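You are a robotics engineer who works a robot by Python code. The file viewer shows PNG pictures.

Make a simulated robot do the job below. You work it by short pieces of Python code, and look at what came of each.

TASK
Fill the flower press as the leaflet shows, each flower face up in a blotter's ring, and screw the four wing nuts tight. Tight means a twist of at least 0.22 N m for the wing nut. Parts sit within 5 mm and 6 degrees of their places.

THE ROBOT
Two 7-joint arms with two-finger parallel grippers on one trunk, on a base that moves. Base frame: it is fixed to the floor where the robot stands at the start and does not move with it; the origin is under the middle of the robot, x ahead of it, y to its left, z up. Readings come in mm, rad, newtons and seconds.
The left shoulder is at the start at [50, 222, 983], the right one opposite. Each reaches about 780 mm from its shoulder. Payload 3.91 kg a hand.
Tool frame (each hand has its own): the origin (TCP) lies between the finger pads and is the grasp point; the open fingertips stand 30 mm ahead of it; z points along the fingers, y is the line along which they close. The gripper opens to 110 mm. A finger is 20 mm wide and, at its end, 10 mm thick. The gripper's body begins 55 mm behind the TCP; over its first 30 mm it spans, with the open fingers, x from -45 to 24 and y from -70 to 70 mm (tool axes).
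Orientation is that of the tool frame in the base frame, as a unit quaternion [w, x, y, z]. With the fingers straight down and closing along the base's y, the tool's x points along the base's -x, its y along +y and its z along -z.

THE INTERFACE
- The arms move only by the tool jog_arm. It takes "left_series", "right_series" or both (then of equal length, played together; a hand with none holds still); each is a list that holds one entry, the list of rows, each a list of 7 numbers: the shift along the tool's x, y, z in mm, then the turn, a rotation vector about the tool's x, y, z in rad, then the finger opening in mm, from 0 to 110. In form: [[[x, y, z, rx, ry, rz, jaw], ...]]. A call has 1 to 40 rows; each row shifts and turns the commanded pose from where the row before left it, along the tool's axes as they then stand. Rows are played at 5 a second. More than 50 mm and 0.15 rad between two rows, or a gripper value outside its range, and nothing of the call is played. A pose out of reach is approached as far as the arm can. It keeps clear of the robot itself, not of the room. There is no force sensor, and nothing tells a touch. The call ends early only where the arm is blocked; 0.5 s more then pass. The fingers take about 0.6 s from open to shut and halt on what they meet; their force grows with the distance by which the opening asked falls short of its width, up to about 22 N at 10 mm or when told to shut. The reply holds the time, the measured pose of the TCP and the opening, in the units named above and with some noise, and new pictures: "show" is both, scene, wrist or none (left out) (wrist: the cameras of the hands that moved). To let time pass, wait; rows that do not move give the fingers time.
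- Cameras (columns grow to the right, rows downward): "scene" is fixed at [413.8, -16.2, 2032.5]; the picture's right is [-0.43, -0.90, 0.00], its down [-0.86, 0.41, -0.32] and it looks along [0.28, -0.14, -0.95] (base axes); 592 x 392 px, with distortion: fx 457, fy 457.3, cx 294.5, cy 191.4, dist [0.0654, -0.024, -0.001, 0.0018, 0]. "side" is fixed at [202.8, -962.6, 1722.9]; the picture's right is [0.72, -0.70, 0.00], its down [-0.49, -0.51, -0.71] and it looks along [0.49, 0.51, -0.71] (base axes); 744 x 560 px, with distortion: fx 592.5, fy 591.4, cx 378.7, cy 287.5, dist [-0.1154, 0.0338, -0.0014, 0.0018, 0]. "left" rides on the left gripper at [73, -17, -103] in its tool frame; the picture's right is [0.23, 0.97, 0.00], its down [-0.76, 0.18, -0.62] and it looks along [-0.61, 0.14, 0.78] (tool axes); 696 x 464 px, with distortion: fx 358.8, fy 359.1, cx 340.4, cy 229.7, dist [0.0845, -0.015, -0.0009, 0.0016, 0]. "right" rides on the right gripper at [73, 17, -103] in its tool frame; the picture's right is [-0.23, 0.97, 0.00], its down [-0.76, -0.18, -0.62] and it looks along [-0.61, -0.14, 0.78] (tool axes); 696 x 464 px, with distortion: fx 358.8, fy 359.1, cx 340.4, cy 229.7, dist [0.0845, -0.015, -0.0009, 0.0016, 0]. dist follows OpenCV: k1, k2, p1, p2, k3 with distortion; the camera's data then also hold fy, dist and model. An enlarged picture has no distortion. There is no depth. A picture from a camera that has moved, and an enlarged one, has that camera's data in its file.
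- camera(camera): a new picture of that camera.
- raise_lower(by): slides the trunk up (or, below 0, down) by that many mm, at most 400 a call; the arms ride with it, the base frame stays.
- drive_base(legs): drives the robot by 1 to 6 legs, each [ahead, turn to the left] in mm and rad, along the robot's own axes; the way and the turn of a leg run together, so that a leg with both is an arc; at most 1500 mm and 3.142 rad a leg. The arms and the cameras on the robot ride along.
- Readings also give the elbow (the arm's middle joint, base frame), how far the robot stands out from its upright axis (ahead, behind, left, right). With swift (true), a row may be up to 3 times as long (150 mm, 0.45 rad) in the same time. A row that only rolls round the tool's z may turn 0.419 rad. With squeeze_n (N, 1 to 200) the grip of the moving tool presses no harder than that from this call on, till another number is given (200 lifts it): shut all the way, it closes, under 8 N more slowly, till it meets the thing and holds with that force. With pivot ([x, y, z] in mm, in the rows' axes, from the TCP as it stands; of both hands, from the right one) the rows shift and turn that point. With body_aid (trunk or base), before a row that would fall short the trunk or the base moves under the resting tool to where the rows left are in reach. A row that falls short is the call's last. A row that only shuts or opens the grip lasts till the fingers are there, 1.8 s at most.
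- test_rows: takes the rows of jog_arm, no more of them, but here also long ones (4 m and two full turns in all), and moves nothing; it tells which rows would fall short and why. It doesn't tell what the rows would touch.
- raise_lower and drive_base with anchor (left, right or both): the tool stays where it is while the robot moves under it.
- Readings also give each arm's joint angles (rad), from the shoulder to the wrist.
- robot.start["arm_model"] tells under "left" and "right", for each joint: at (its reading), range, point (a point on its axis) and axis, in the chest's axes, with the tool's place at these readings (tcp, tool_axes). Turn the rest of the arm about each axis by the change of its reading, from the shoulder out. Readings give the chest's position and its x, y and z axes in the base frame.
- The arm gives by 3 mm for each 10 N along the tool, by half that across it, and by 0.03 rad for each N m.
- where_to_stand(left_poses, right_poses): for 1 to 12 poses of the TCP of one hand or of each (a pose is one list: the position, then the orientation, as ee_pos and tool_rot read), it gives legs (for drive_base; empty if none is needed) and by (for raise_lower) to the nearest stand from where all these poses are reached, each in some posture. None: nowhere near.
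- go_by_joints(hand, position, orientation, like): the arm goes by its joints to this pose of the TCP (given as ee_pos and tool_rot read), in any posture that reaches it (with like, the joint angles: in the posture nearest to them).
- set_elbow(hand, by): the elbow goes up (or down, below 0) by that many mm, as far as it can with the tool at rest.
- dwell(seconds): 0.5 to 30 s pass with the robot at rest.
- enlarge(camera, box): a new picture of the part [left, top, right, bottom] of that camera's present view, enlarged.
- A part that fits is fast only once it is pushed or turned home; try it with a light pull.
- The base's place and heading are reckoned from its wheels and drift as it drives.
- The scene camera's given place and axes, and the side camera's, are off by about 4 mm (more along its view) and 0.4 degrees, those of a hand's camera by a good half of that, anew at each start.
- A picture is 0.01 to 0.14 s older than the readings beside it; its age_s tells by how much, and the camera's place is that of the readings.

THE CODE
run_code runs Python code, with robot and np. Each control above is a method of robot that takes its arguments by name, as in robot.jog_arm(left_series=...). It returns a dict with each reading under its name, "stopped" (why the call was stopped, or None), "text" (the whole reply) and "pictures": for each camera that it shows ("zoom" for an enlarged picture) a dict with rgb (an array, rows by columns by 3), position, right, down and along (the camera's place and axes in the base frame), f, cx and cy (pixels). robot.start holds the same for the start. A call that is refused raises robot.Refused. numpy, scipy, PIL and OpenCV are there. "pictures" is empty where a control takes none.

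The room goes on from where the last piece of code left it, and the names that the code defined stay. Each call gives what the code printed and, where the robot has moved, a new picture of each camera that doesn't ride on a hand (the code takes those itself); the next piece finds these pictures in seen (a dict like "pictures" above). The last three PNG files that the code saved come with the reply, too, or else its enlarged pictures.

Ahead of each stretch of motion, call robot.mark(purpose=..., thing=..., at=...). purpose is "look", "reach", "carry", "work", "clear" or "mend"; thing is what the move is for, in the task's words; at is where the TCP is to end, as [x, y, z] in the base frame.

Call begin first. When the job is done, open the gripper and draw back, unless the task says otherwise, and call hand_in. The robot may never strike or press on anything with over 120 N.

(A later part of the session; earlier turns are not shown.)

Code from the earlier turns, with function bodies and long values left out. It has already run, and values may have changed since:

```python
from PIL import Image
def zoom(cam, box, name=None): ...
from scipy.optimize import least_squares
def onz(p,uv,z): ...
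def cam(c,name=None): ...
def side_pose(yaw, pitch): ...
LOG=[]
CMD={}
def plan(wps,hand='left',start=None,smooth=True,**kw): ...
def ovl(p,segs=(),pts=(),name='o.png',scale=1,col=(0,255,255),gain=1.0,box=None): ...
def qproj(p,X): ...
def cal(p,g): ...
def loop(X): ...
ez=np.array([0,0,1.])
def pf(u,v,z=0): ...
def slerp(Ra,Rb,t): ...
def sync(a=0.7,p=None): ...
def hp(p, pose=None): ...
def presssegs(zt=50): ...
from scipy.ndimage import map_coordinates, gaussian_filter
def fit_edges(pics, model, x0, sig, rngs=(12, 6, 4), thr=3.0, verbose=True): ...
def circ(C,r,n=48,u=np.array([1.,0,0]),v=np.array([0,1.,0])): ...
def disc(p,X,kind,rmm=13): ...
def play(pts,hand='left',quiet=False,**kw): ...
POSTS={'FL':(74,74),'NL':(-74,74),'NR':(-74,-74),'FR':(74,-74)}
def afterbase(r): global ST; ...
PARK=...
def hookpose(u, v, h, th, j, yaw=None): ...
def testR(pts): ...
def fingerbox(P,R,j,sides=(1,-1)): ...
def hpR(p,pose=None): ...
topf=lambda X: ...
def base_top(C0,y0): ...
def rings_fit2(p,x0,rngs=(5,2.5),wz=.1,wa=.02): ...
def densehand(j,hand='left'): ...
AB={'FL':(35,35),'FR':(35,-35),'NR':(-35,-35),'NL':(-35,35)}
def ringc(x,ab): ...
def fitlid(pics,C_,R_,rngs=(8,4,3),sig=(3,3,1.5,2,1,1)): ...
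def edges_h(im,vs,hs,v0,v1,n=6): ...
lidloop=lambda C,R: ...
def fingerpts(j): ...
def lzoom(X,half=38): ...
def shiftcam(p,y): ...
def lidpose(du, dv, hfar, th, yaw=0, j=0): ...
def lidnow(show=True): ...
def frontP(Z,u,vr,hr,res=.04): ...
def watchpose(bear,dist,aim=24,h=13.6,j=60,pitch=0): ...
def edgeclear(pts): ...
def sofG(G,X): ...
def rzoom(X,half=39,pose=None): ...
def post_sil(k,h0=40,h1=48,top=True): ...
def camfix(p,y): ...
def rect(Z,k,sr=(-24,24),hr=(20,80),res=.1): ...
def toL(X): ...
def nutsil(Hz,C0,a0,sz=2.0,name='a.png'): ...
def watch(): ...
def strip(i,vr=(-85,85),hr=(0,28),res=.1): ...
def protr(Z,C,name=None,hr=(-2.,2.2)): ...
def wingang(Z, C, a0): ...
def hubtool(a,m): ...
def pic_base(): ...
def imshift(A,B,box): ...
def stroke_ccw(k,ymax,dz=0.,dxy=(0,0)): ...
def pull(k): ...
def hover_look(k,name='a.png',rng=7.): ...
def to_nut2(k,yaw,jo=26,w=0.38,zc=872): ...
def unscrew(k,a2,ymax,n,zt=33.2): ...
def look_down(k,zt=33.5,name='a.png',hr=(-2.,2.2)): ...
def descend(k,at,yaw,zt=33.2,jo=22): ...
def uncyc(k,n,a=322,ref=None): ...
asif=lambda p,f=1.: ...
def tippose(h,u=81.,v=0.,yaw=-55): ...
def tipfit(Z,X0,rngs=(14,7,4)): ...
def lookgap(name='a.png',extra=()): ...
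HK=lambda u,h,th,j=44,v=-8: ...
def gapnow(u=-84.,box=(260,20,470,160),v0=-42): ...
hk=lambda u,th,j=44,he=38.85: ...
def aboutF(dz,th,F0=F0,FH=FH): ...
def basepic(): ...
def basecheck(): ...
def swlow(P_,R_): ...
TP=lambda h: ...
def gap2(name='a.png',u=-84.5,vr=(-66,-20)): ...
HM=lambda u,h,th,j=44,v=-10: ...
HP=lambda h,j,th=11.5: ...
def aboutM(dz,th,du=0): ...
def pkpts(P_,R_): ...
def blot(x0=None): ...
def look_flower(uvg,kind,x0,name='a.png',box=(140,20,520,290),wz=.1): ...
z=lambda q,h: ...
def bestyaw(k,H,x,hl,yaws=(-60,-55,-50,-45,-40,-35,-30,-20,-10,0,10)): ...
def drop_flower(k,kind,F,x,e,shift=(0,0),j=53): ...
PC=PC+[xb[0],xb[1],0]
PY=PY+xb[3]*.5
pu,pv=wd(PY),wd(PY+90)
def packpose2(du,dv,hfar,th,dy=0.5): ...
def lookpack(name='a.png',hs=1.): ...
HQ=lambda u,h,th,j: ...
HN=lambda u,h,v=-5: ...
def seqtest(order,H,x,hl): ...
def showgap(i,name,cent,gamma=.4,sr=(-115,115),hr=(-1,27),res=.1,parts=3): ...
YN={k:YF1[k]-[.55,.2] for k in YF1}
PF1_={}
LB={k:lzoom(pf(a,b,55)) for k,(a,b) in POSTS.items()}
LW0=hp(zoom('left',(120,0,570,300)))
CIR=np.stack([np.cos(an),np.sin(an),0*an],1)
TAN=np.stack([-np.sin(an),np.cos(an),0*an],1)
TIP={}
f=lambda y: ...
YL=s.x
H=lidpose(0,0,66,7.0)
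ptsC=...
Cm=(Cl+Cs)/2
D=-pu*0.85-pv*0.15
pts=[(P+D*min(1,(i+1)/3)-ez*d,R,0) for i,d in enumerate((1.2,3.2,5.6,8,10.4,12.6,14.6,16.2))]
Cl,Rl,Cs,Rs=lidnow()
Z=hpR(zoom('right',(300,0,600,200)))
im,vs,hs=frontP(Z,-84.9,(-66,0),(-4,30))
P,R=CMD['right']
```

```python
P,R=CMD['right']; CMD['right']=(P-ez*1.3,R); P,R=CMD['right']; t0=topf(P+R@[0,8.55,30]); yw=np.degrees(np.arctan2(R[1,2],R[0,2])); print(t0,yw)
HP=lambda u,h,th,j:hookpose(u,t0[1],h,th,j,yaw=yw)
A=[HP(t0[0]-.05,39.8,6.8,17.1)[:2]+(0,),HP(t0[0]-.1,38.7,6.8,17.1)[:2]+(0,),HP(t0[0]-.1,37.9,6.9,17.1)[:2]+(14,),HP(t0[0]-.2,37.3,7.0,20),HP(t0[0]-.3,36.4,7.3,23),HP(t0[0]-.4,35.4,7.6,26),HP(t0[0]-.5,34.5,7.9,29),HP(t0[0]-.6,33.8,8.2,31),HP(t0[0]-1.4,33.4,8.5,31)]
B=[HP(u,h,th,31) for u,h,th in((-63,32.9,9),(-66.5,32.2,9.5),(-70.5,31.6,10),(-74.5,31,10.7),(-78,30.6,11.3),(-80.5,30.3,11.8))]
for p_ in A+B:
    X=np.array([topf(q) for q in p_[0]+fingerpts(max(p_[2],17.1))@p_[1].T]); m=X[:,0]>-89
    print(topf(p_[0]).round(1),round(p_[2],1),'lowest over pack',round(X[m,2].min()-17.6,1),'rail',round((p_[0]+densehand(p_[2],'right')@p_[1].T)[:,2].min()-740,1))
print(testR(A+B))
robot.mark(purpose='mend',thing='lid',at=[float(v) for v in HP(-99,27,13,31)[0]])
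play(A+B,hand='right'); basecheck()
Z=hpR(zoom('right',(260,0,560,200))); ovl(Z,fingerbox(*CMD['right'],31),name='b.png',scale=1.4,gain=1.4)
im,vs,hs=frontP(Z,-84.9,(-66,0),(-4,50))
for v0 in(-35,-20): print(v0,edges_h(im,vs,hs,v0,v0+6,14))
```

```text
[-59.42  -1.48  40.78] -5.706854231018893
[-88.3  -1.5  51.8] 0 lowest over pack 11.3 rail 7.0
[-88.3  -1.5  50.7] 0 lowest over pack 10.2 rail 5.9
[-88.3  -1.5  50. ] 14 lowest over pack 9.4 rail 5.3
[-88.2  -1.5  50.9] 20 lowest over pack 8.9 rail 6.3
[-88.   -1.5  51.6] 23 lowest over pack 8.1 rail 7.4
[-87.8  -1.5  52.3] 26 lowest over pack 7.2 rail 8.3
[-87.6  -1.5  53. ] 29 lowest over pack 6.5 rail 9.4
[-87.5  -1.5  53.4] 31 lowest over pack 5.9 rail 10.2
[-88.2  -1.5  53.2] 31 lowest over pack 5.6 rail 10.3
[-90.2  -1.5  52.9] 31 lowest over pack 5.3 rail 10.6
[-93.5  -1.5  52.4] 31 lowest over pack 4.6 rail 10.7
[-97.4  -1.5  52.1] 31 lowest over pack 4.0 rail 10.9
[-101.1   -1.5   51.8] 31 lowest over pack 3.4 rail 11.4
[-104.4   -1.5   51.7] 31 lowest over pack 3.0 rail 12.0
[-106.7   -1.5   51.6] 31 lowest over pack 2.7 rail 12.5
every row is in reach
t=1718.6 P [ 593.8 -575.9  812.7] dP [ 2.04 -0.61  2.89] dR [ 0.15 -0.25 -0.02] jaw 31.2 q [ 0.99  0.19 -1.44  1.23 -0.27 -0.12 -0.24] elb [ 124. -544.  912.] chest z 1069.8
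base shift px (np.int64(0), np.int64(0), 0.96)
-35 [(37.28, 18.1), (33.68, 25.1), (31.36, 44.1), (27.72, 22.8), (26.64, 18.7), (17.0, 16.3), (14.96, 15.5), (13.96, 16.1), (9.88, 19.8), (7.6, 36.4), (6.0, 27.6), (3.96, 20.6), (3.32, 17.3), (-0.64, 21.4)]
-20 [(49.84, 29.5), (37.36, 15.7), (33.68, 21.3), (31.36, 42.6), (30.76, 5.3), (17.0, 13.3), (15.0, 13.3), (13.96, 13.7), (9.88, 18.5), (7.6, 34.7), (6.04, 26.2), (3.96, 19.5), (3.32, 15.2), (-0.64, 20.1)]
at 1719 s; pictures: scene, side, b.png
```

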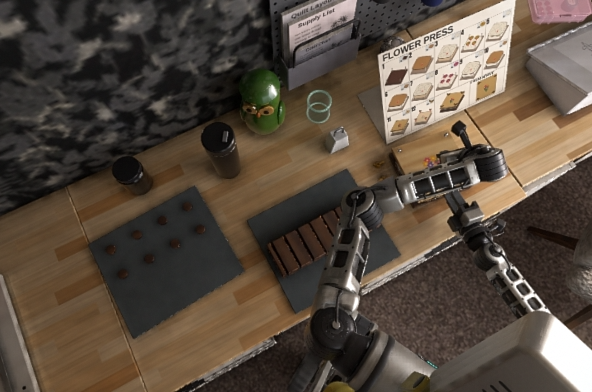

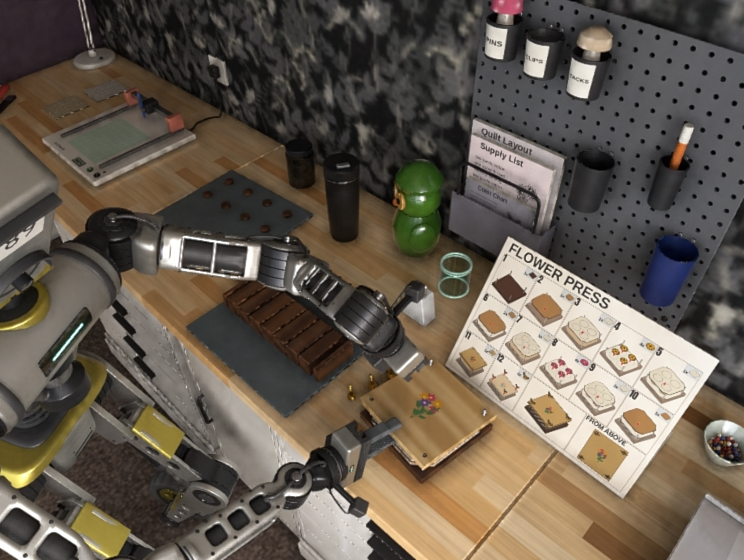

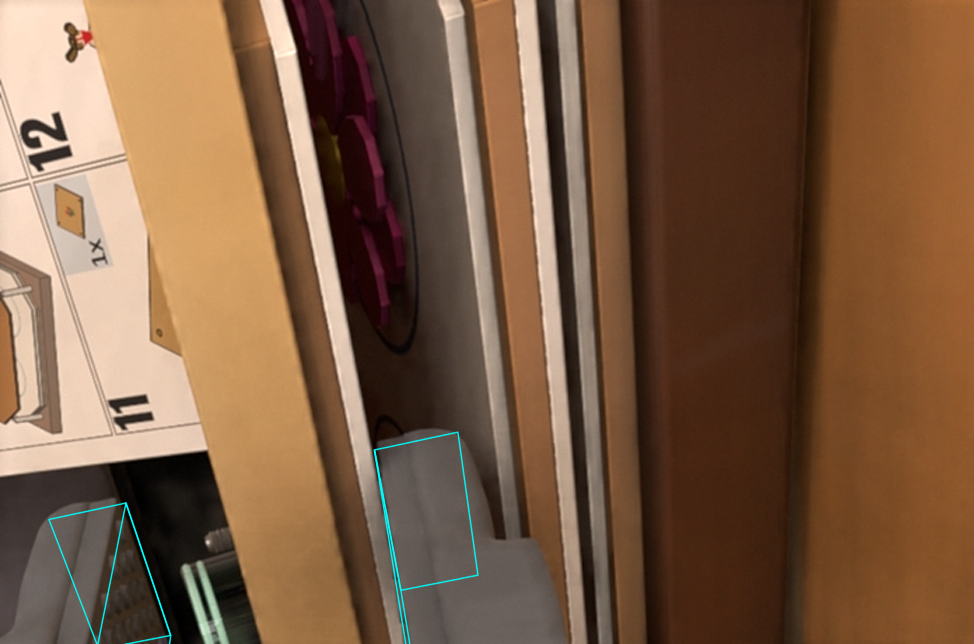

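```python
Cc_=[HP(u,h-.3,th,31) for u,h,th in((-82,29.6,12.3),(-83.6,29.1,12.8),(-85.2,28.9,13.2),(-86.6,28.8,13.5),(-87.8,28.7,13.6),(-89,28.3,13.6),(-90,27.6,13.6),(-91.2,27.0,13.6),(-93,26.8,13.5),(-96,26.8,13.3),(-99,27,13))]
play(Cc_,hand='right'); basecheck()
Z=hpR(zoom('right',(260,0,560,200))); ovl(Z,fingerbox(*CMD['right'],31),name='c.png',scale=1.4,gain=1.4)
im,vs,hs=frontP(Z,-84.9,(-66,0),(-4,50))
for v0 in(-35,-20): print(v0,edges_h(im,vs,hs,v0,v0+6,14))
LW=shiftcam(hp(zoom('left',(120,0,570,300))),YL); Ls=[shiftcam(hp(zoom('left',LB[k])),YL) for k in LB]
Cl,Rl=fitlid([LW],pf(0,0,33),side_pose(PY,0),rngs=(9,5),sig=(3,3,2,2,1,1)); Cl,Rl=fitlid(Ls+[LW],Cl,Rl,rngs=(7,4),sig=(2,2,2,1,1,1)); print(topf(Cl))
ovl(LW,lidloop(Cl,Rl)+[s for a,b in POSTS.values() for s in loop(circ(pf(a,b,49.5),2))],name='a.png',scale=1.3)
S=cal(zoom('side',[345,350,505,490]),'side'); ovl(S,presssegs(49.5),name='b.png',scale=1.3)
xb=fit_edges([S],base_top(PC,PY),[0,0,0,0],(3,3,.01,1.5),rngs=(6,4,3))
```

```text
t=1721.3 P [ 574.1 -574.2  811.3] dP [ 0.3  -0.7   4.55] dR [-0.13  0.05  0.01] jaw 31.1 q [ 1.01  0.26 -1.48  1.32 -0.25 -0.16 -0.24] elb [ 109. -553.  912.] chest z 1069.8
base shift px (np.int64(10), np.int64(28), 0.48)
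-35 [(43.44, 5.5), (43.04, 6.2), (25.04, 13.7), (21.64, 22.2), (19.32, 34.9), (16.32, 19.6), (14.32, 15.3), (13.52, 13.8), (9.56, 15.8), (7.32, 29.0), (5.48, 23.4), (3.4, 18.8), (2.92, 18.1), (-1.04, 18.9)]
-20 [(46.92, 8.2), (42.92, 5.5), (25.04, 12.6), (21.6, 20.2), (19.28, 33.1), (16.36, 17.9), (14.36, 13.2), (13.52, 13.2), (9.56, 14.9), (7.28, 29.0), (5.52, 22.8), (3.44, 17.4), (2.88, 14.2), (-1.04, 17.4)]
fit [ 1.51 -0.54 -1.36 -0.13 -0.65  0.28] n [183] med 0.51
lid [ 699.58 -584.97  789.84] yaw -5.83 tilt 0.65 roll 0.28
fit [-0.02 -0.09  0.01 -0.04 -0.   -0.29] n [30, 35, 35, 30, 190] med 0.54
lid [ 699.55 -585.05  789.85] yaw -5.87 tilt 0.66 roll -0.0
[ 1.54 -0.47 31.65]
fit [-0.06 -0.15 -0.    0.05] n [55] med 0.05
at 1721 s; pictures: scene, side, c.png, a.png, b.png
```

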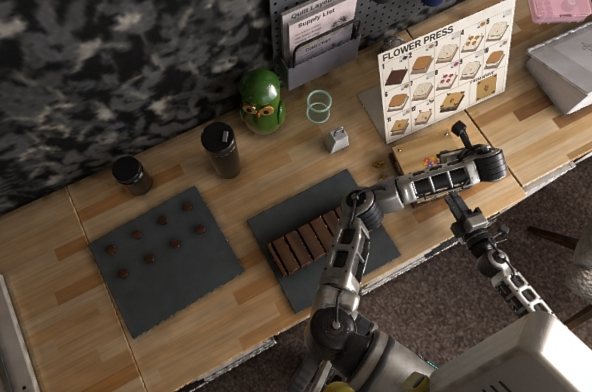

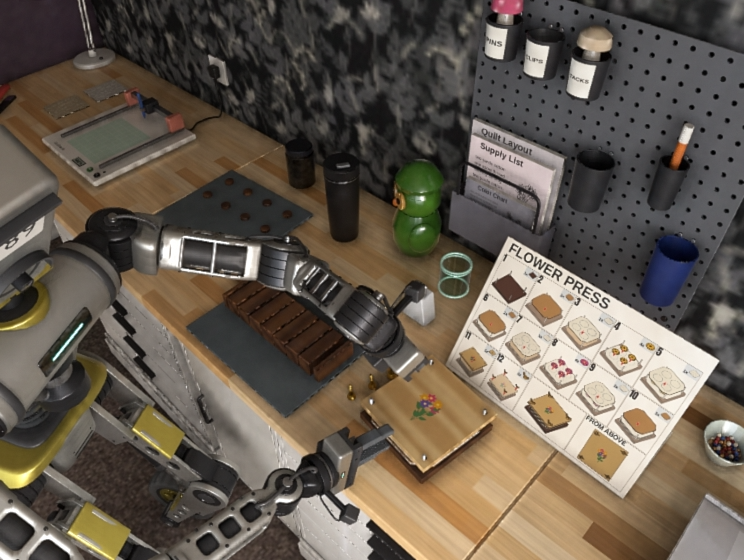

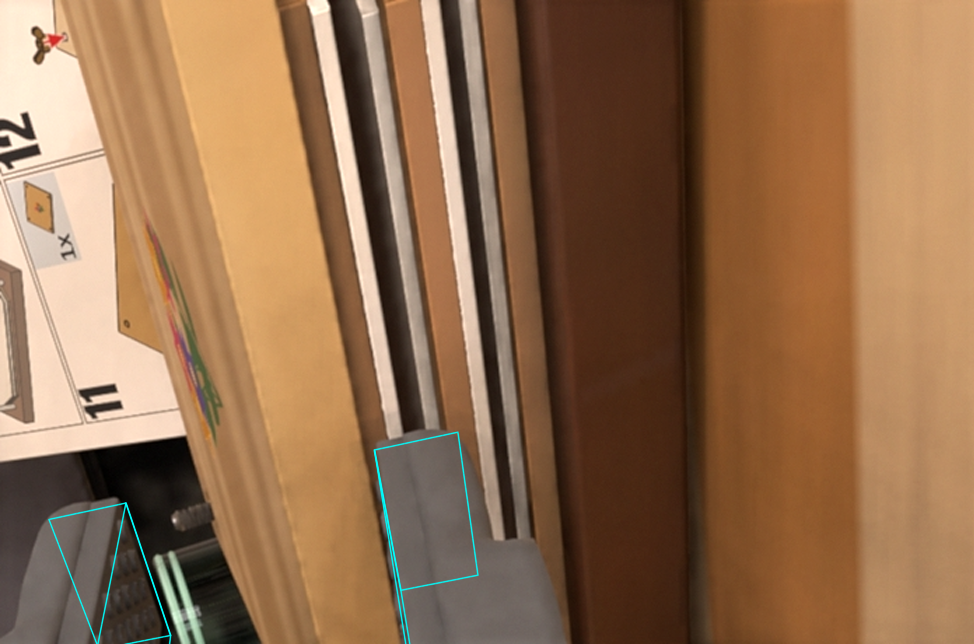

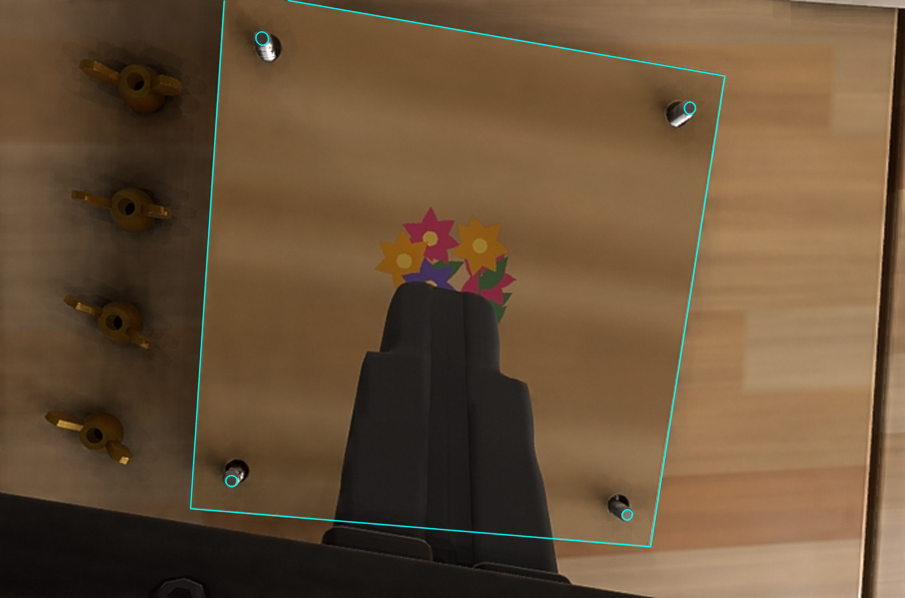

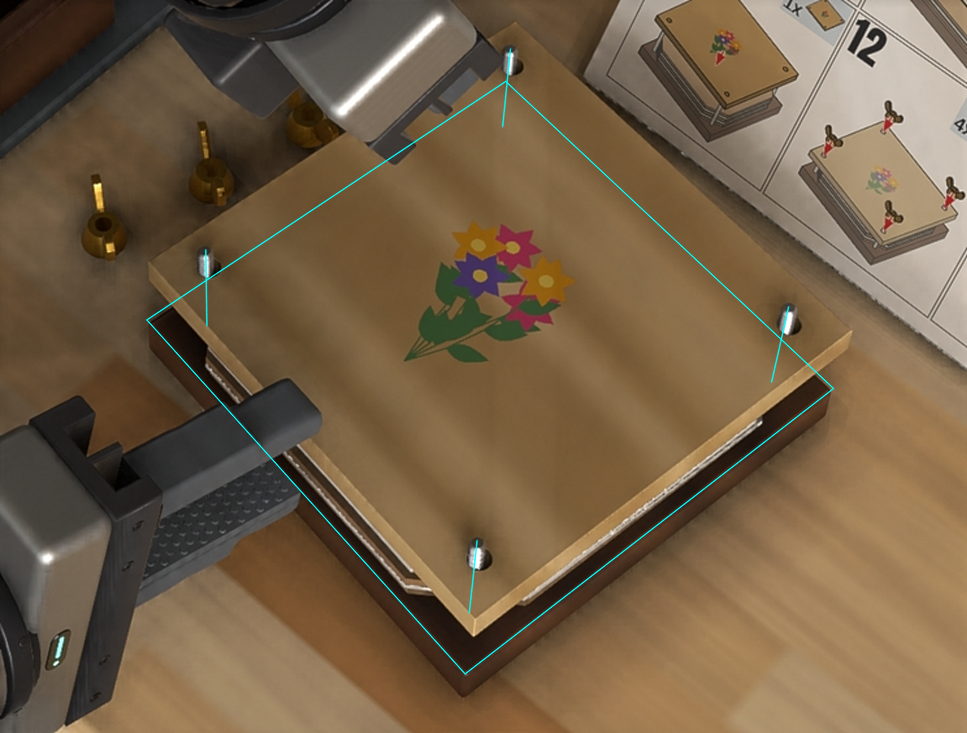

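```python
TL=[]
P,R=CMD['right']; CMD['right']=(P+ez*1.3,R); P,R=CMD['right']; WB=watchpose(29,365,27,h=16,j=58)
ptsR=plan([(P-pu*16+ez*1,R,33),(P-pu*56-pv*18-ez*1,slerp(R,WB[1],.3),44),(WB[0]+[4,30,4],slerp(R,WB[1],.9),56),WB],hand='right',v=30,acc=8)
print(WB[0],len(ptsR),testR(ptsR),edgeclear(ptsR)); assert min(edgeclear(ptsR))>6 and 'every' in testR(ptsR)
robot.mark(purpose='look',thing='pink flower',at=[float(v) for v in WB[0]])
play(ptsR,'right')
GB=[(296,25,452,129),(314,110,470,214),(328,180,484,284)]; YR=np.zeros(6); SC={}
i2=watch(); PN={k:PF1_[k]+[0,.15] for k in PF1_}
cent={'y'+k:(YN[k],(11.5,4)) for k in YN}; cent.update({'p'+k:(PN[k],(23.5,15.7)) for k in PN})
G=showgap(i2,'a.png',cent,hr=(-1,29)); print(topf(G['o']))
```

```text
[ 479.22 -684.84  791.2 ] 9 every row is in reach [12.8, 15.8, 31.4, 28.3, 22.4, 17.7, 15.2, 13.2, 12.2]
t=1723.4 P [ 479.2 -686.1  794.3] dP [-0.02 -1.26  3.1 ] dR [-0.17 -0.29 -0.22] jaw 56.6 q [ 0.78  0.35 -1.02  0.96 -0.35  0.62 -0.44] elb [  61. -536.  877.] chest z 1069.8
{'yFL': [27.5, -13.5], 'yFR': [-25.8, -71.7], 'yNR': [16.0, -37.6], 'yNL': [72.9, 25.1], 'pFL': [27.8, -13.3], 'pFR': [-25.1, -71.2], 'pNR': [17.2, -36.6], 'pNL': [75.0, 26.7]}
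[-300.06 -207.82   16.  ]
at 1723 s; pictures: scene, side, a.png
```

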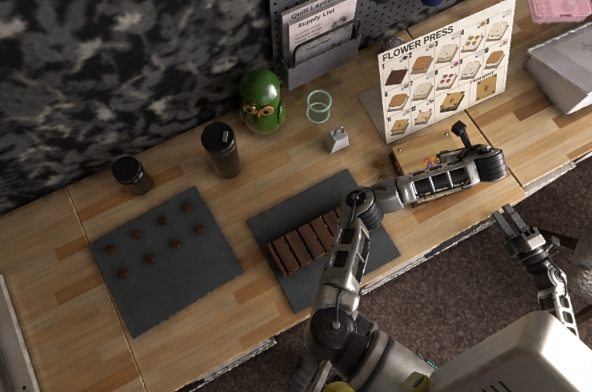

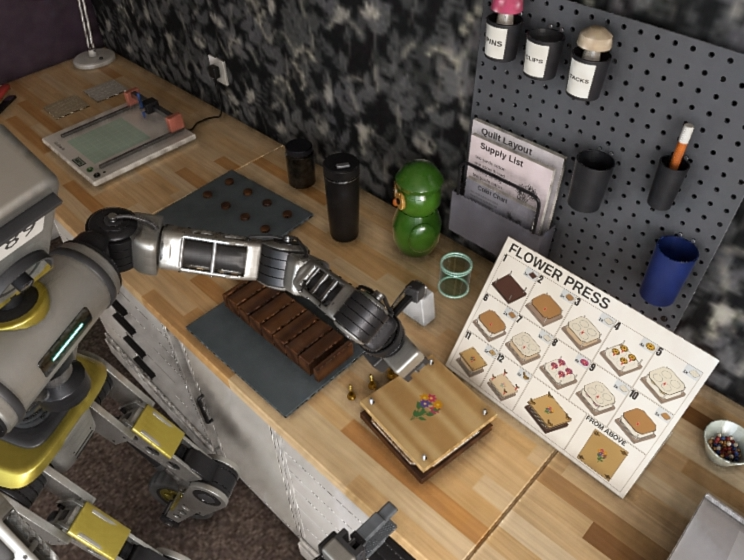

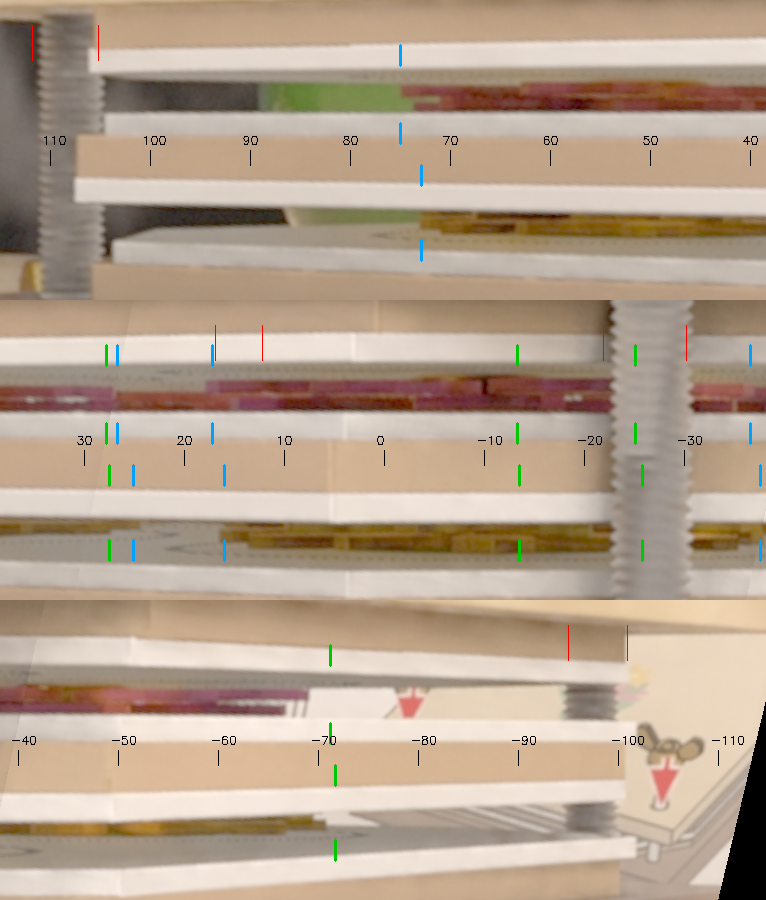

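```python
Lq=shiftcam(LW0,YL); xq=rings_fit2(Lq,[0.3,0,-.5,17.6],rngs=(2.8,2),wz=30,wa=.02)
im=Lq['rgb'].astype(float); pm=(im[...,0]>1.45*im[...,1])&(im[...,2]>1.05*im[...,1])
def outline(k):
    c=ringc(xq,AB[k]); an=np.arange(0,360,1.5); rr=np.arange(15,27,.05); out=[]
    X0=pf(*c,17.6+3.7); uv,_=disc(Lq,X0,'p'); F=topf(onz(Lq,uv,X0[2]))[:2]
    for a in an:
        X=np.array([pf(*(F+r*np.array([np.cos(np.radians(a)),np.sin(np.radians(a))])),17.6+2.2) for r in rr]); uv=qproj(Lq,X); v=map_coordinates(gaussian_filter(pm.astype(float),.7),[uv[:,1],uv[:,0]],order=1); out.append(rr[np.where(v>.5)[0].max()])
    return F,an,np.array(out)
OUT={}
for k in('FR','FL'):
    F,an_,rad=outline(k); OUT[k]=(F,an_,rad); Q=F+rad[:,None]*np.stack([np.cos(np.radians(an_)),np.sin(np.radians(an_))],1)
    s_=[sofG(G,pf(*q,0)) for q in Q]; print(k,F,'from ring',F-ringc(xq,AB[k]),'radius',rad.min().round(1),rad.max().round(1),'edges expected',round(max(s_),1),round(min(s_),1))
G2=strip(i2,(-106,-56),(2,30),res=.04); Image.fromarray(np.clip(255*(G2['im']/255.)**.5*1.05,0,255).astype(np.uint8)).save('a.png')
for k,(a,b) in POSTS.items(): print(k,round(sofG(G,pf(a,b,0)),2))
```

```text
rings [ 0.73  0.96 -0.66 17.6 ] 244 0.13
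FR [ 34.48 -34.66] from ring [-0.85 -0.21] radius 21.3 24.2 edges expected -23.6 -71.0
FL [36.19 35.45] from ring [ 0.06 -0.1 ] radius 21.2 24.2 edges expected 28.0 -13.2
FL 14.59
NL 108.53
NR -26.05
FR -97.95
at 1723 s; pictures: a.png
```

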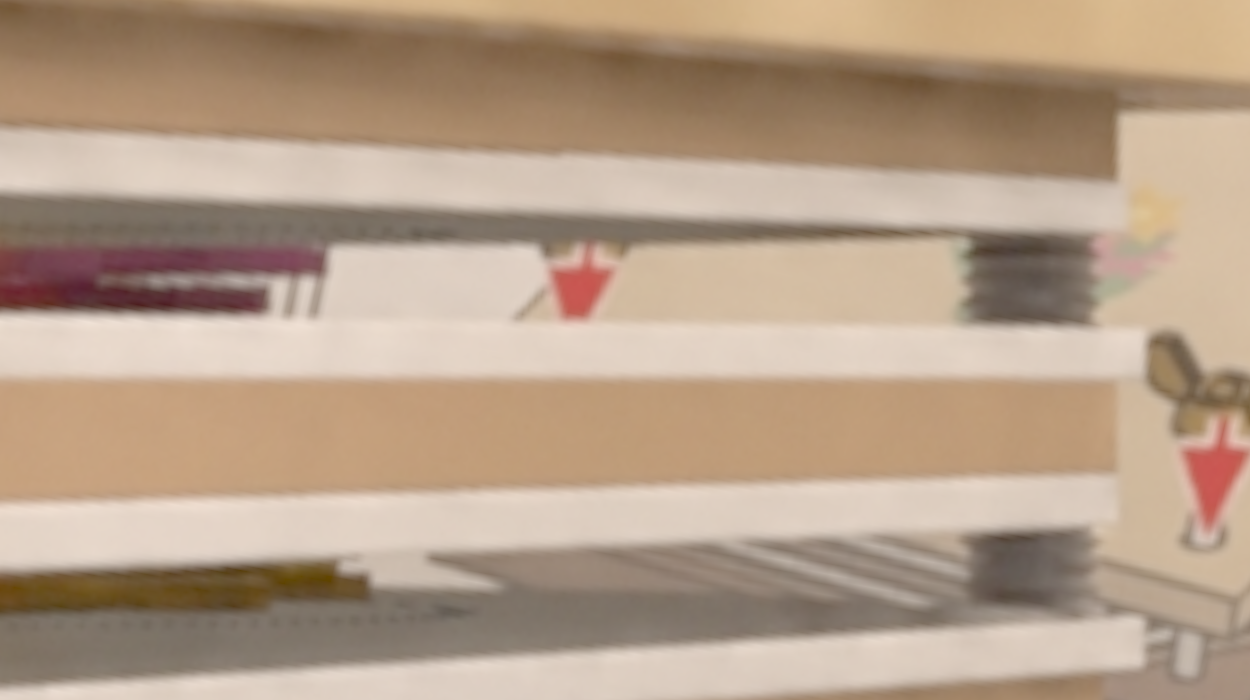

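```python
P,R=CMD['right']; WA=watchpose(-2,362,24,h=42,j=54)
pts=plan([WA],hand='right',v=30,acc=8); print(WA[0],len(pts),testR(pts),edgeclear(pts)); assert min(edgeclear(pts))>6
NPK={k:np.array([*PARK[k][:2],751.5]) for k in PARK}
Lf=shiftcam(hp(cam('left')),YL); Lq=shiftcam(hp(zoom('left',(120,0,570,300))),YL)
robot.mark(purpose='mend',thing='wing nut',at=[float(v) for v in NPK['FL']+[0,0,32]])
play(pts,hand='right'); PL=CMD['left'][0].copy()
LZb={k:hp(zoom('left',LB[k])) for k in LB}
r=robot.drive_base(legs=[[0,-0.762]],anchor='both'); afterbase(r); print(r['text'][:300]); print(r['right_joint angles'],r['left_elbow'],r['right_elbow'])
print(CMD['left'][0]-PL,CMD['right'][0]-WA[0])
R0_=robot.camera(camera='right')['pictures']['right']; ovl(hpR(R0_),presssegs(49.5),name='b.png',scale=1.3,gain=1.2)
Lf=hp(robot.camera(camera='left')['pictures']['left']); ovl(Lf,presssegs(49.5)[:4],name='a.png',scale=1.3)
```

```text
[ 460.87 -551.34  817.2 ] 8 every row is in reach [13.7, 16.5, 20.7, 26.2, 31.8, 36.3, 39.3, 40.8]
t=1725.5 P [ 462.3 -553.4  820.2] dP [ 1.43 -2.06  3.  ] dR [0.07 0.04 0.05] jaw 54.4 q [ 0.18  0.25 -0.77  1.8  -0.6  -0.3  -0.68] elb [  12. -401.  788.] chest z 1069.8
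None 1732.4 [193.6, -154.2, -1.78] [194.9, -156.1, 1069.3] [674.1, -555.3, 946.8] [465.6, -548.2, 819.0] [1.023, 1.801, -0.96, 2.032, 1.206, -1.744, -1.306] 0.0
time_s: 1732.4
left_ee_pos: [674.1, -555.3, 946.8]
left_tool_rot: [0.019, 0.962, -0.081, 0.26]
left_opening: 0.0
left_joint angles: [1.023, 1.801, -0.96, 2.032, 1.206, -1.744, -1.306]
left_elbow: [694.2, -277.9, 1107.7]
right_ee_pos: [465.6, -548.2, 819.0]
right_tool_rot: [-0.379, 0.377, -0.597, 0.5
[0.569, -0.307, -1.346, 1.133, -0.443, 0.019, -0.639] [694.2, -277.9, 1107.7] [40.0, -330.1, 838.1]
[ 3.93  6.02 -1.4 ] [4.73 3.14 1.8 ]
at 1732 s; pictures: scene, side, b.png, a.png
```

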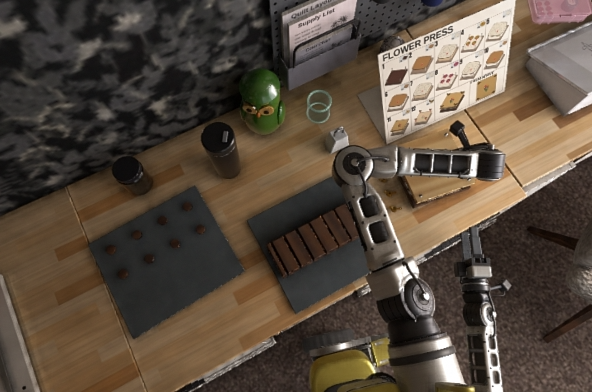

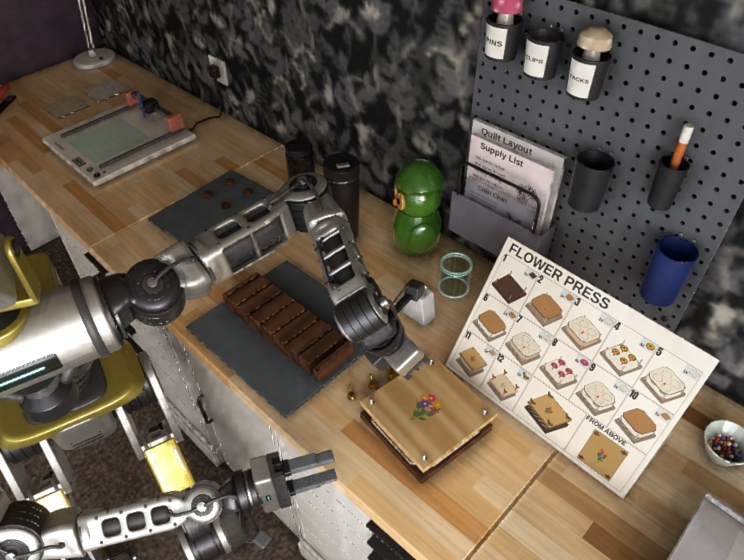

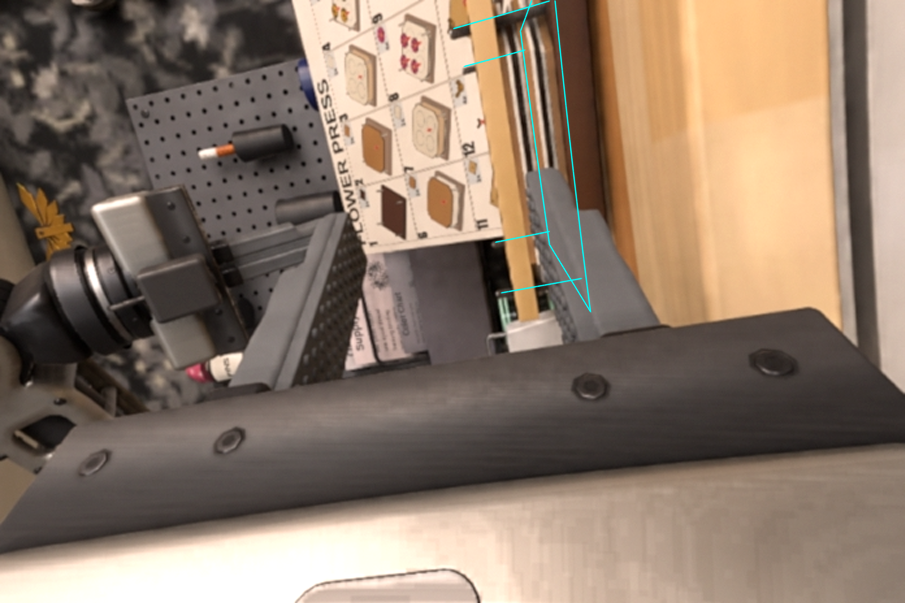

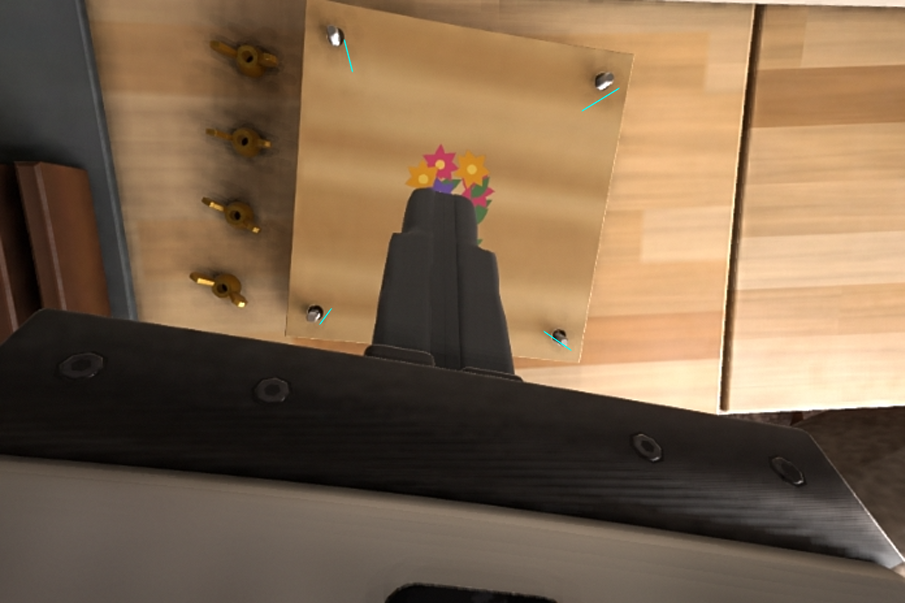

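```python
for h,(P_,R_),r_ in LOG:
    if h=='left' and abs(r_['robot x, y, heading'][2]+1.79)<.03 and 985<r_['time_s']<1040: print(r_['time_s'],P_.round(),np.round(r_['left_joint angles'],2),np.round(r_['left_elbow']),r_['robot x, y, heading'])
for i in range(2): sync(0.7 if i==0 else .5)
LZ={k:hp(zoom('left',LB[k])) for k in LB}; TIP2={}; ims=[]
for k in('FL','FR','NL','NR'):
    X0=onz(LZ[k],TIP[k],PC[2]+49.5)
    x=fit_edges([LZ[k]],lambda x,p:(X0+[x[0],x[1],0]+CIR*(2+x[2]),TAN),[0,0,0],(1,1,.1),rngs=(12,6,3),thr=1.5,verbose=False)
    X1=X0+[x[0],x[1],0]; TIP2[k]=qproj(LZ[k],X1)[0]; print(k,(TIP2[k]-TIP[k]).round(1),x.round(2),X1-pf(*POSTS[k],49.5))
    ovl(LZ[k],loop(X1+CIR*2),name='t.png',scale=.75,gain=1.3); ims.append(np.array(Image.open('t.png')))
Image.fromarray(np.vstack([np.hstack(ims[:2]),np.hstack(ims[2:])])).save('b.png')
RB={k:rzoom(pf(*POSTS[k],58)) for k in POSTS}; print(RB)
ims=[]
for k in('FL','FR','NL','NR'):
    Z=hpR(zoom('right',RB[k])); ovl(Z,[(pf(*POSTS[k],38.5),pf(*POSTS[k],49.5))]+loop(circ(pf(*POSTS[k],49.5),3)),name='t2.png',scale=.75,gain=1.3); ims.append(np.array(Image.open('t2.png')))
Image.fromarray(np.vstack([np.hstack(ims[:2]),np.hstack(ims[2:])])).save('a.png'); print(topf(Z['position']))
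Image.open('b.png').save('b.png'); Image.open('a.png').save('a.png')
```

```text
1007.4 [ 781. -458.  812.] [ 1.5   2.09 -1.77  1.6   1.6  -1.3   2.75] [ 689. -195. 1075.] [196.0, -157.9, -1.81]
1008.4 [ 783. -459.  784.] [ 1.5   2.05 -1.86  1.56  1.61 -1.22  2.76] [ 691. -204. 1075.] [196.0, -157.9, -1.81]
1009.5 [ 784. -458.  781.] [ 1.5   2.05 -1.88  1.55  1.61 -1.21  2.76] [ 694. -203. 1072.] [196.0, -157.9, -1.81]
1011.3 [ 764. -498.  875.] [ 1.43  2.   -1.51  1.59  1.63 -1.51  2.85] [ 694. -221. 1083.] [196.0, -157.9, -1.81]
1012.6 [ 764. -501.  854.] [ 1.42  1.99 -1.57  1.58  1.63 -1.44  2.85] [ 694. -223. 1084.] [196.0, -157.9, -1.81]
1013.9 [ 764. -501.  845.] [ 1.42  1.98 -1.6   1.58  1.63 -1.4   2.85] [ 696. -226. 1084.] [196.0, -157.9, -1.81]
1017.7 [ 765. -501.  844.] [ 1.48  1.98 -1.64  1.57  1.61 -1.42 -2.78] [ 695. -226. 1075.] [196.0, -157.9, -1.81]
1025.7 [ 764. -499.  844.] [ 1.46  1.99 -1.62  1.59  1.61 -1.42 -2.77] [ 694. -220. 1079.] [196.1, -157.9, -1.81]
1029.7 [ 764. -499.  843.] [ 1.43  1.99 -1.61  1.58  1.63 -1.4   2.9 ] [ 692. -226. 1080.] [196.0, -157.9, -1.81]
1032.4 [ 764. -499.  843.] [ 1.45  1.99 -1.62  1.59  1.62 -1.42  0.37] [ 695. -222. 1079.] [196.0, -157.9, -1.81]
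1034.8 [ 764. -499.  842.] [ 1.5   1.99 -1.66  1.58  1.6  -1.42 -2.78] [ 696. -221. 1073.] [196.0, -157.9, -1.81]
1039.8 [ 735. -451.  812.] [ 1.45  2.15 -1.74  1.81  1.57 -1.29  2.9 ] [ 686. -177. 1079.] [196.0, -157.9, -1.81]
sync [ 0.31 -0.68  0.83] [ 0.04  0.02 -0.04]
sync [ 0.09 -0.2   0.25] [ 0.01  0.01 -0.01]
FL [-4.3 -5.9] [0.56 0.45 0.93] [ 6.59 10.26  0.  ]
FR [ 2.4 -3. ] [ 0.34 -0.26  0.02] [8.48 8.64 0.  ]
NL [-1.7 -0. ] [ 0.    0.21 -0.56] [4.81 6.95 0.  ]
NR [-3.1  1.4] [-0.18  0.4   0.83] [7.2  7.13 0.  ]
{'FL': (315, 148, 432, 226), 'NL': (316, 187, 433, 265), 'NR': (277, 0, 394, 78), 'FR': (290, 13, 407, 91)}
[-356.42  -21.15   43.4 ]
at 1732 s; pictures: t2.png, b.png, a.png
```

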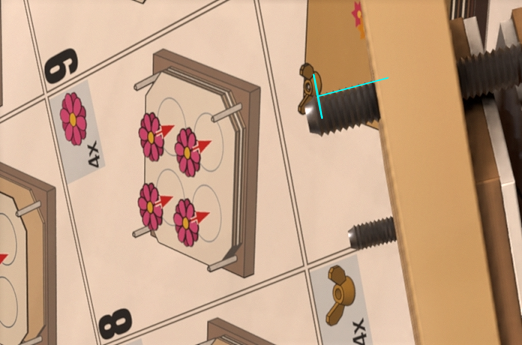

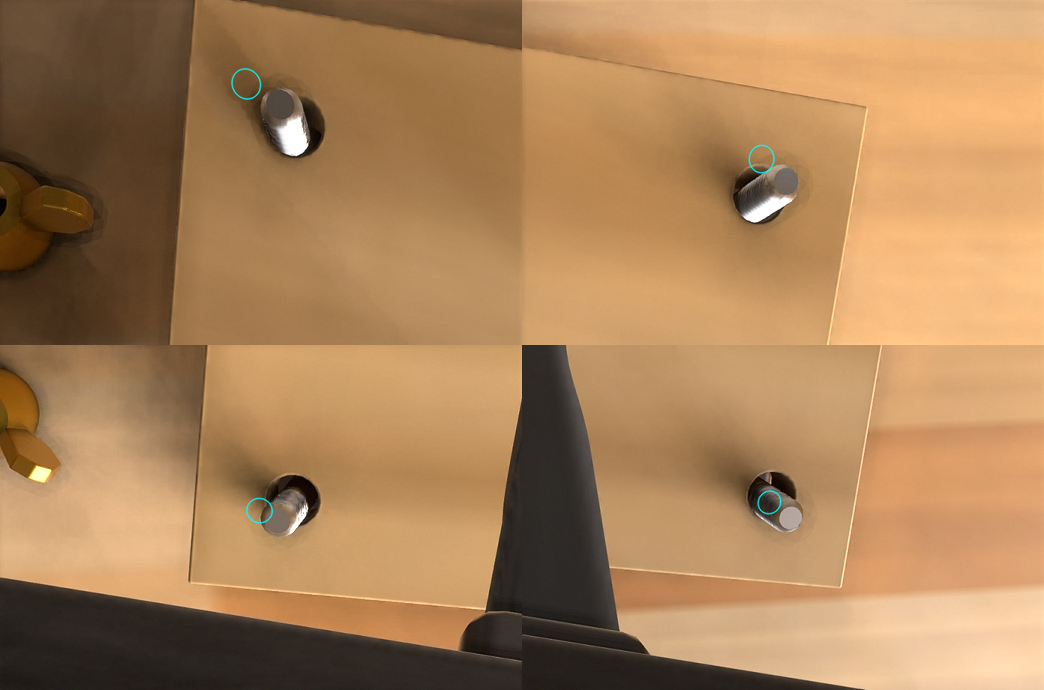

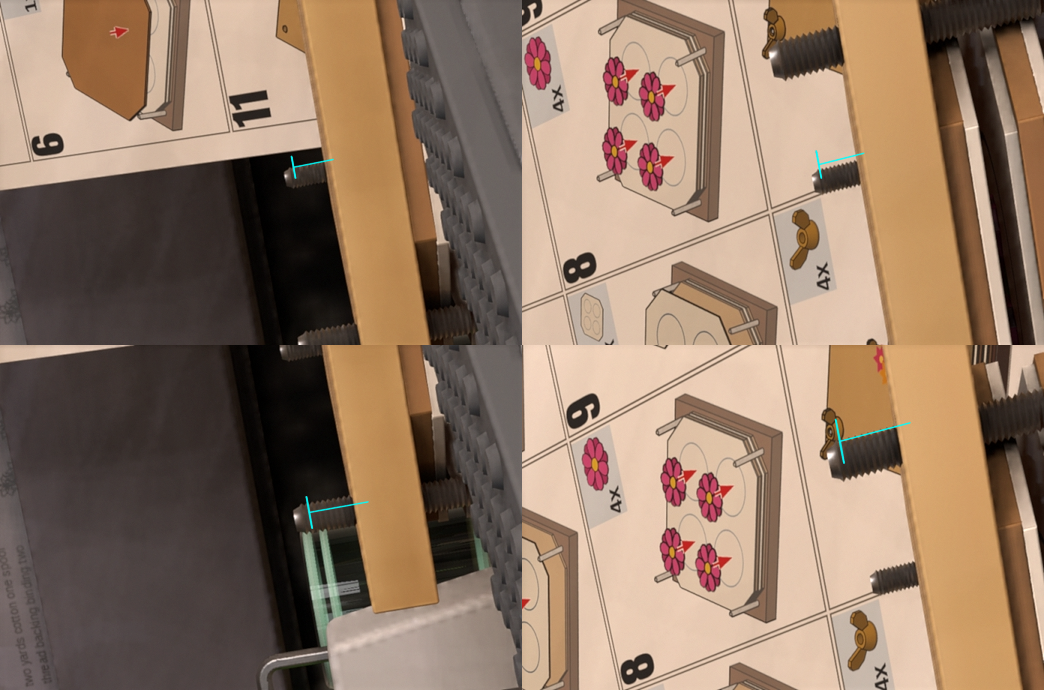

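```python
pick={'FL':(280,103),'FR':(263,179),'NL':(278,177),'NR':(269,173)}
for k in pick:
    X0=onz(LZ[k],(np.array(pick[k])+.5)/.75-.5,PC[2]+49.5)
    x=fit_edges([LZ[k]],lambda x,p:(X0+[x[0],x[1],0]+CIR*(2+x[2]),TAN),[0,0,0],(.5,.5,.05),rngs=(3,3),thr=1.5,verbose=False)
    X1=X0+[x[0],x[1],0]; TIP2[k]=qproj(LZ[k],X1)[0]; print(k,x.round(2),X1-pf(*POSTS[k],49.5))
f=lambda y:np.concatenate([(qproj(shiftcam(LZ[k],y),pf(*POSTS[k],49.5))[0]-TIP2[k]) for k in TIP]+[y/np.array([9,9,9,2,.25,.25])])
s=least_squares(f,np.zeros(6)); YL2=s.x; print(YL2,YL,s.fun.round(1))
pickR={'FL':(284,178),'FR':(290,181),'NL':(294,174),'NR':(307,115)}
RZ={k:hpR(zoom('right',RB[k])) for k in RB}; sg=np.array([4,4,1.5,.6,.4,.6])
f=lambda y:np.concatenate([(qproj(camfix(RZ[k],y),pf(*POSTS[k],49.5))[0]-((np.array(pickR[k])+.5)/.75-.5)) for k in RZ]+[y/sg])
s=least_squares(f,np.zeros(6)); YR=s.x; print(YR,s.fun.round(1))
ims=[]
for k in('NL','FL','FR','NR'):
    Z=camfix(RZ[k],YR); x=fit_edges([Z],post_sil(k),[0,0,0],(2,2,.3),rngs=(6,4),thr=1.5,verbose=False)
    im,ss,hs=rect(Z,k,(-12,12),(20,60)); pr=im[:,np.abs(np.abs(ss)-7)<2.5]
    print(k,x.round(2),edges_h(pr,np.zeros(pr.shape[1])+1,hs,0,2,4)); ims.append(im)
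Image.fromarray(np.clip(255*(np.hstack(ims)/255.)**.7,0,255).astype(np.uint8)).save('a.png'); print(topf(Z['position']))
for k in POSTS: print(k,toL(pf(*POSTS[k],49.5)))
Hn=hp(zoom('left',(130,20,250,250))); NC={}; NA={}
for k,uv,a0 in(('FL',(249,59),262),('FR',(244,141),262),('NL',(237,214),240),('NR',(226,287),238)):
    C0=onz(Lf,(np.array(uv)+.5)/1.3-.5,toL(np.array([700,-450,751.5]))[2]); Hz=hp(zoom('left',lzoom(C0,30)))
    NC[k],NA[k],_=nutsil(Hz,C0,a0,sz=.2,name='b.png' if k=='FL' else 'c.png' if k=='NR' else None)
print(NC,NA)
```

```text
FL [-0.18  0.02 -0.02] [4.14 5.49 0.  ]
FR [-0.29 -0.11 -0.01] [5.45 4.41 0.  ]
NL [ 0.22  0.15 -0.01] [3.11 4.15 0.  ]
NR [ 0.09  0.17 -0.02] [4.47 3.17 0.  ]
[-4.23 -4.48 -1.57 -0.54 -0.    0.05] [-1.59 -1.79 -1.63 -0.55 -0.14  0.32] [ 0.1 -0.  -0.2 -0.1  0.1 -0.   0.   0.2 -0.5 -0.5 -0.2 -0.3 -0.   0.2]
[-2.74  1.26 -2.27 -0.29  0.07 -0.52] [-0.4 -0.5  0.3  0.3  0.1 -0.2 -0.   0.3 -0.7  0.3 -1.5 -0.5  0.2 -0.9]
NL [0.18 0.07 0.01] [(48.8, 39.6), (45.6, 47.5), (38.7, 47.8), (25.4, 50.1)]
FL [ 0.3  -0.15  0.02] [(59.6, 1.6), (58.0, 5.5), (38.2, 16.7), (36.5, 5.4)]
FR [ 0.5  -0.21 -0.13] [(55.9, 3.0), (51.9, 3.9), (38.2, 14.9), (36.7, 6.2)]
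NR [ 0.44  0.18 -0.15] [(53.5, 11.9), (25.8, 27.6), (23.7, 19.4), (21.7, 11.8)]
[-359.28  -20.17   41.13]
FL [ 782.62 -512.87  809.27]
NL [ 635.22 -499.55  809.27]
NR [ 621.9  -646.95  809.27]
FR [ 769.3  -660.27  809.27]
nut [ 784.06 -456.55  753.06] wing 261.0 in tool [ -18.94 -114.99  214.77] cost 1454
nut [ 736.62 -451.24  752.98] wing 260.2 in tool [ -60.17 -112.34  190.85] cost 4301
nut [ 690.49 -444.57  752.97] wing 240.1 in tool [-100.45 -111.24  167.41] cost 4924
nut [ 643.71 -433.94  753.03] wing 239.0 in tool [-141.82 -113.95  143.28] cost 4634
{'FL': array([ 784.06, -456.55,  753.06]), 'FR': array([ 736.62, -451.24,  752.98]), 'NL': array([ 690.49, -444.57,  752.97]), 'NR': array([ 643.71, -433.94,  753.03])} {'FL': np.float64(260.9978274742061), 'FR': np.float64(260.22261133786037), 'NL': np.float64(240.12758861756268), 'NR': np.float64(239.03352553352346)}
at 1732 s; pictures: a.png, b.png, c.png
```

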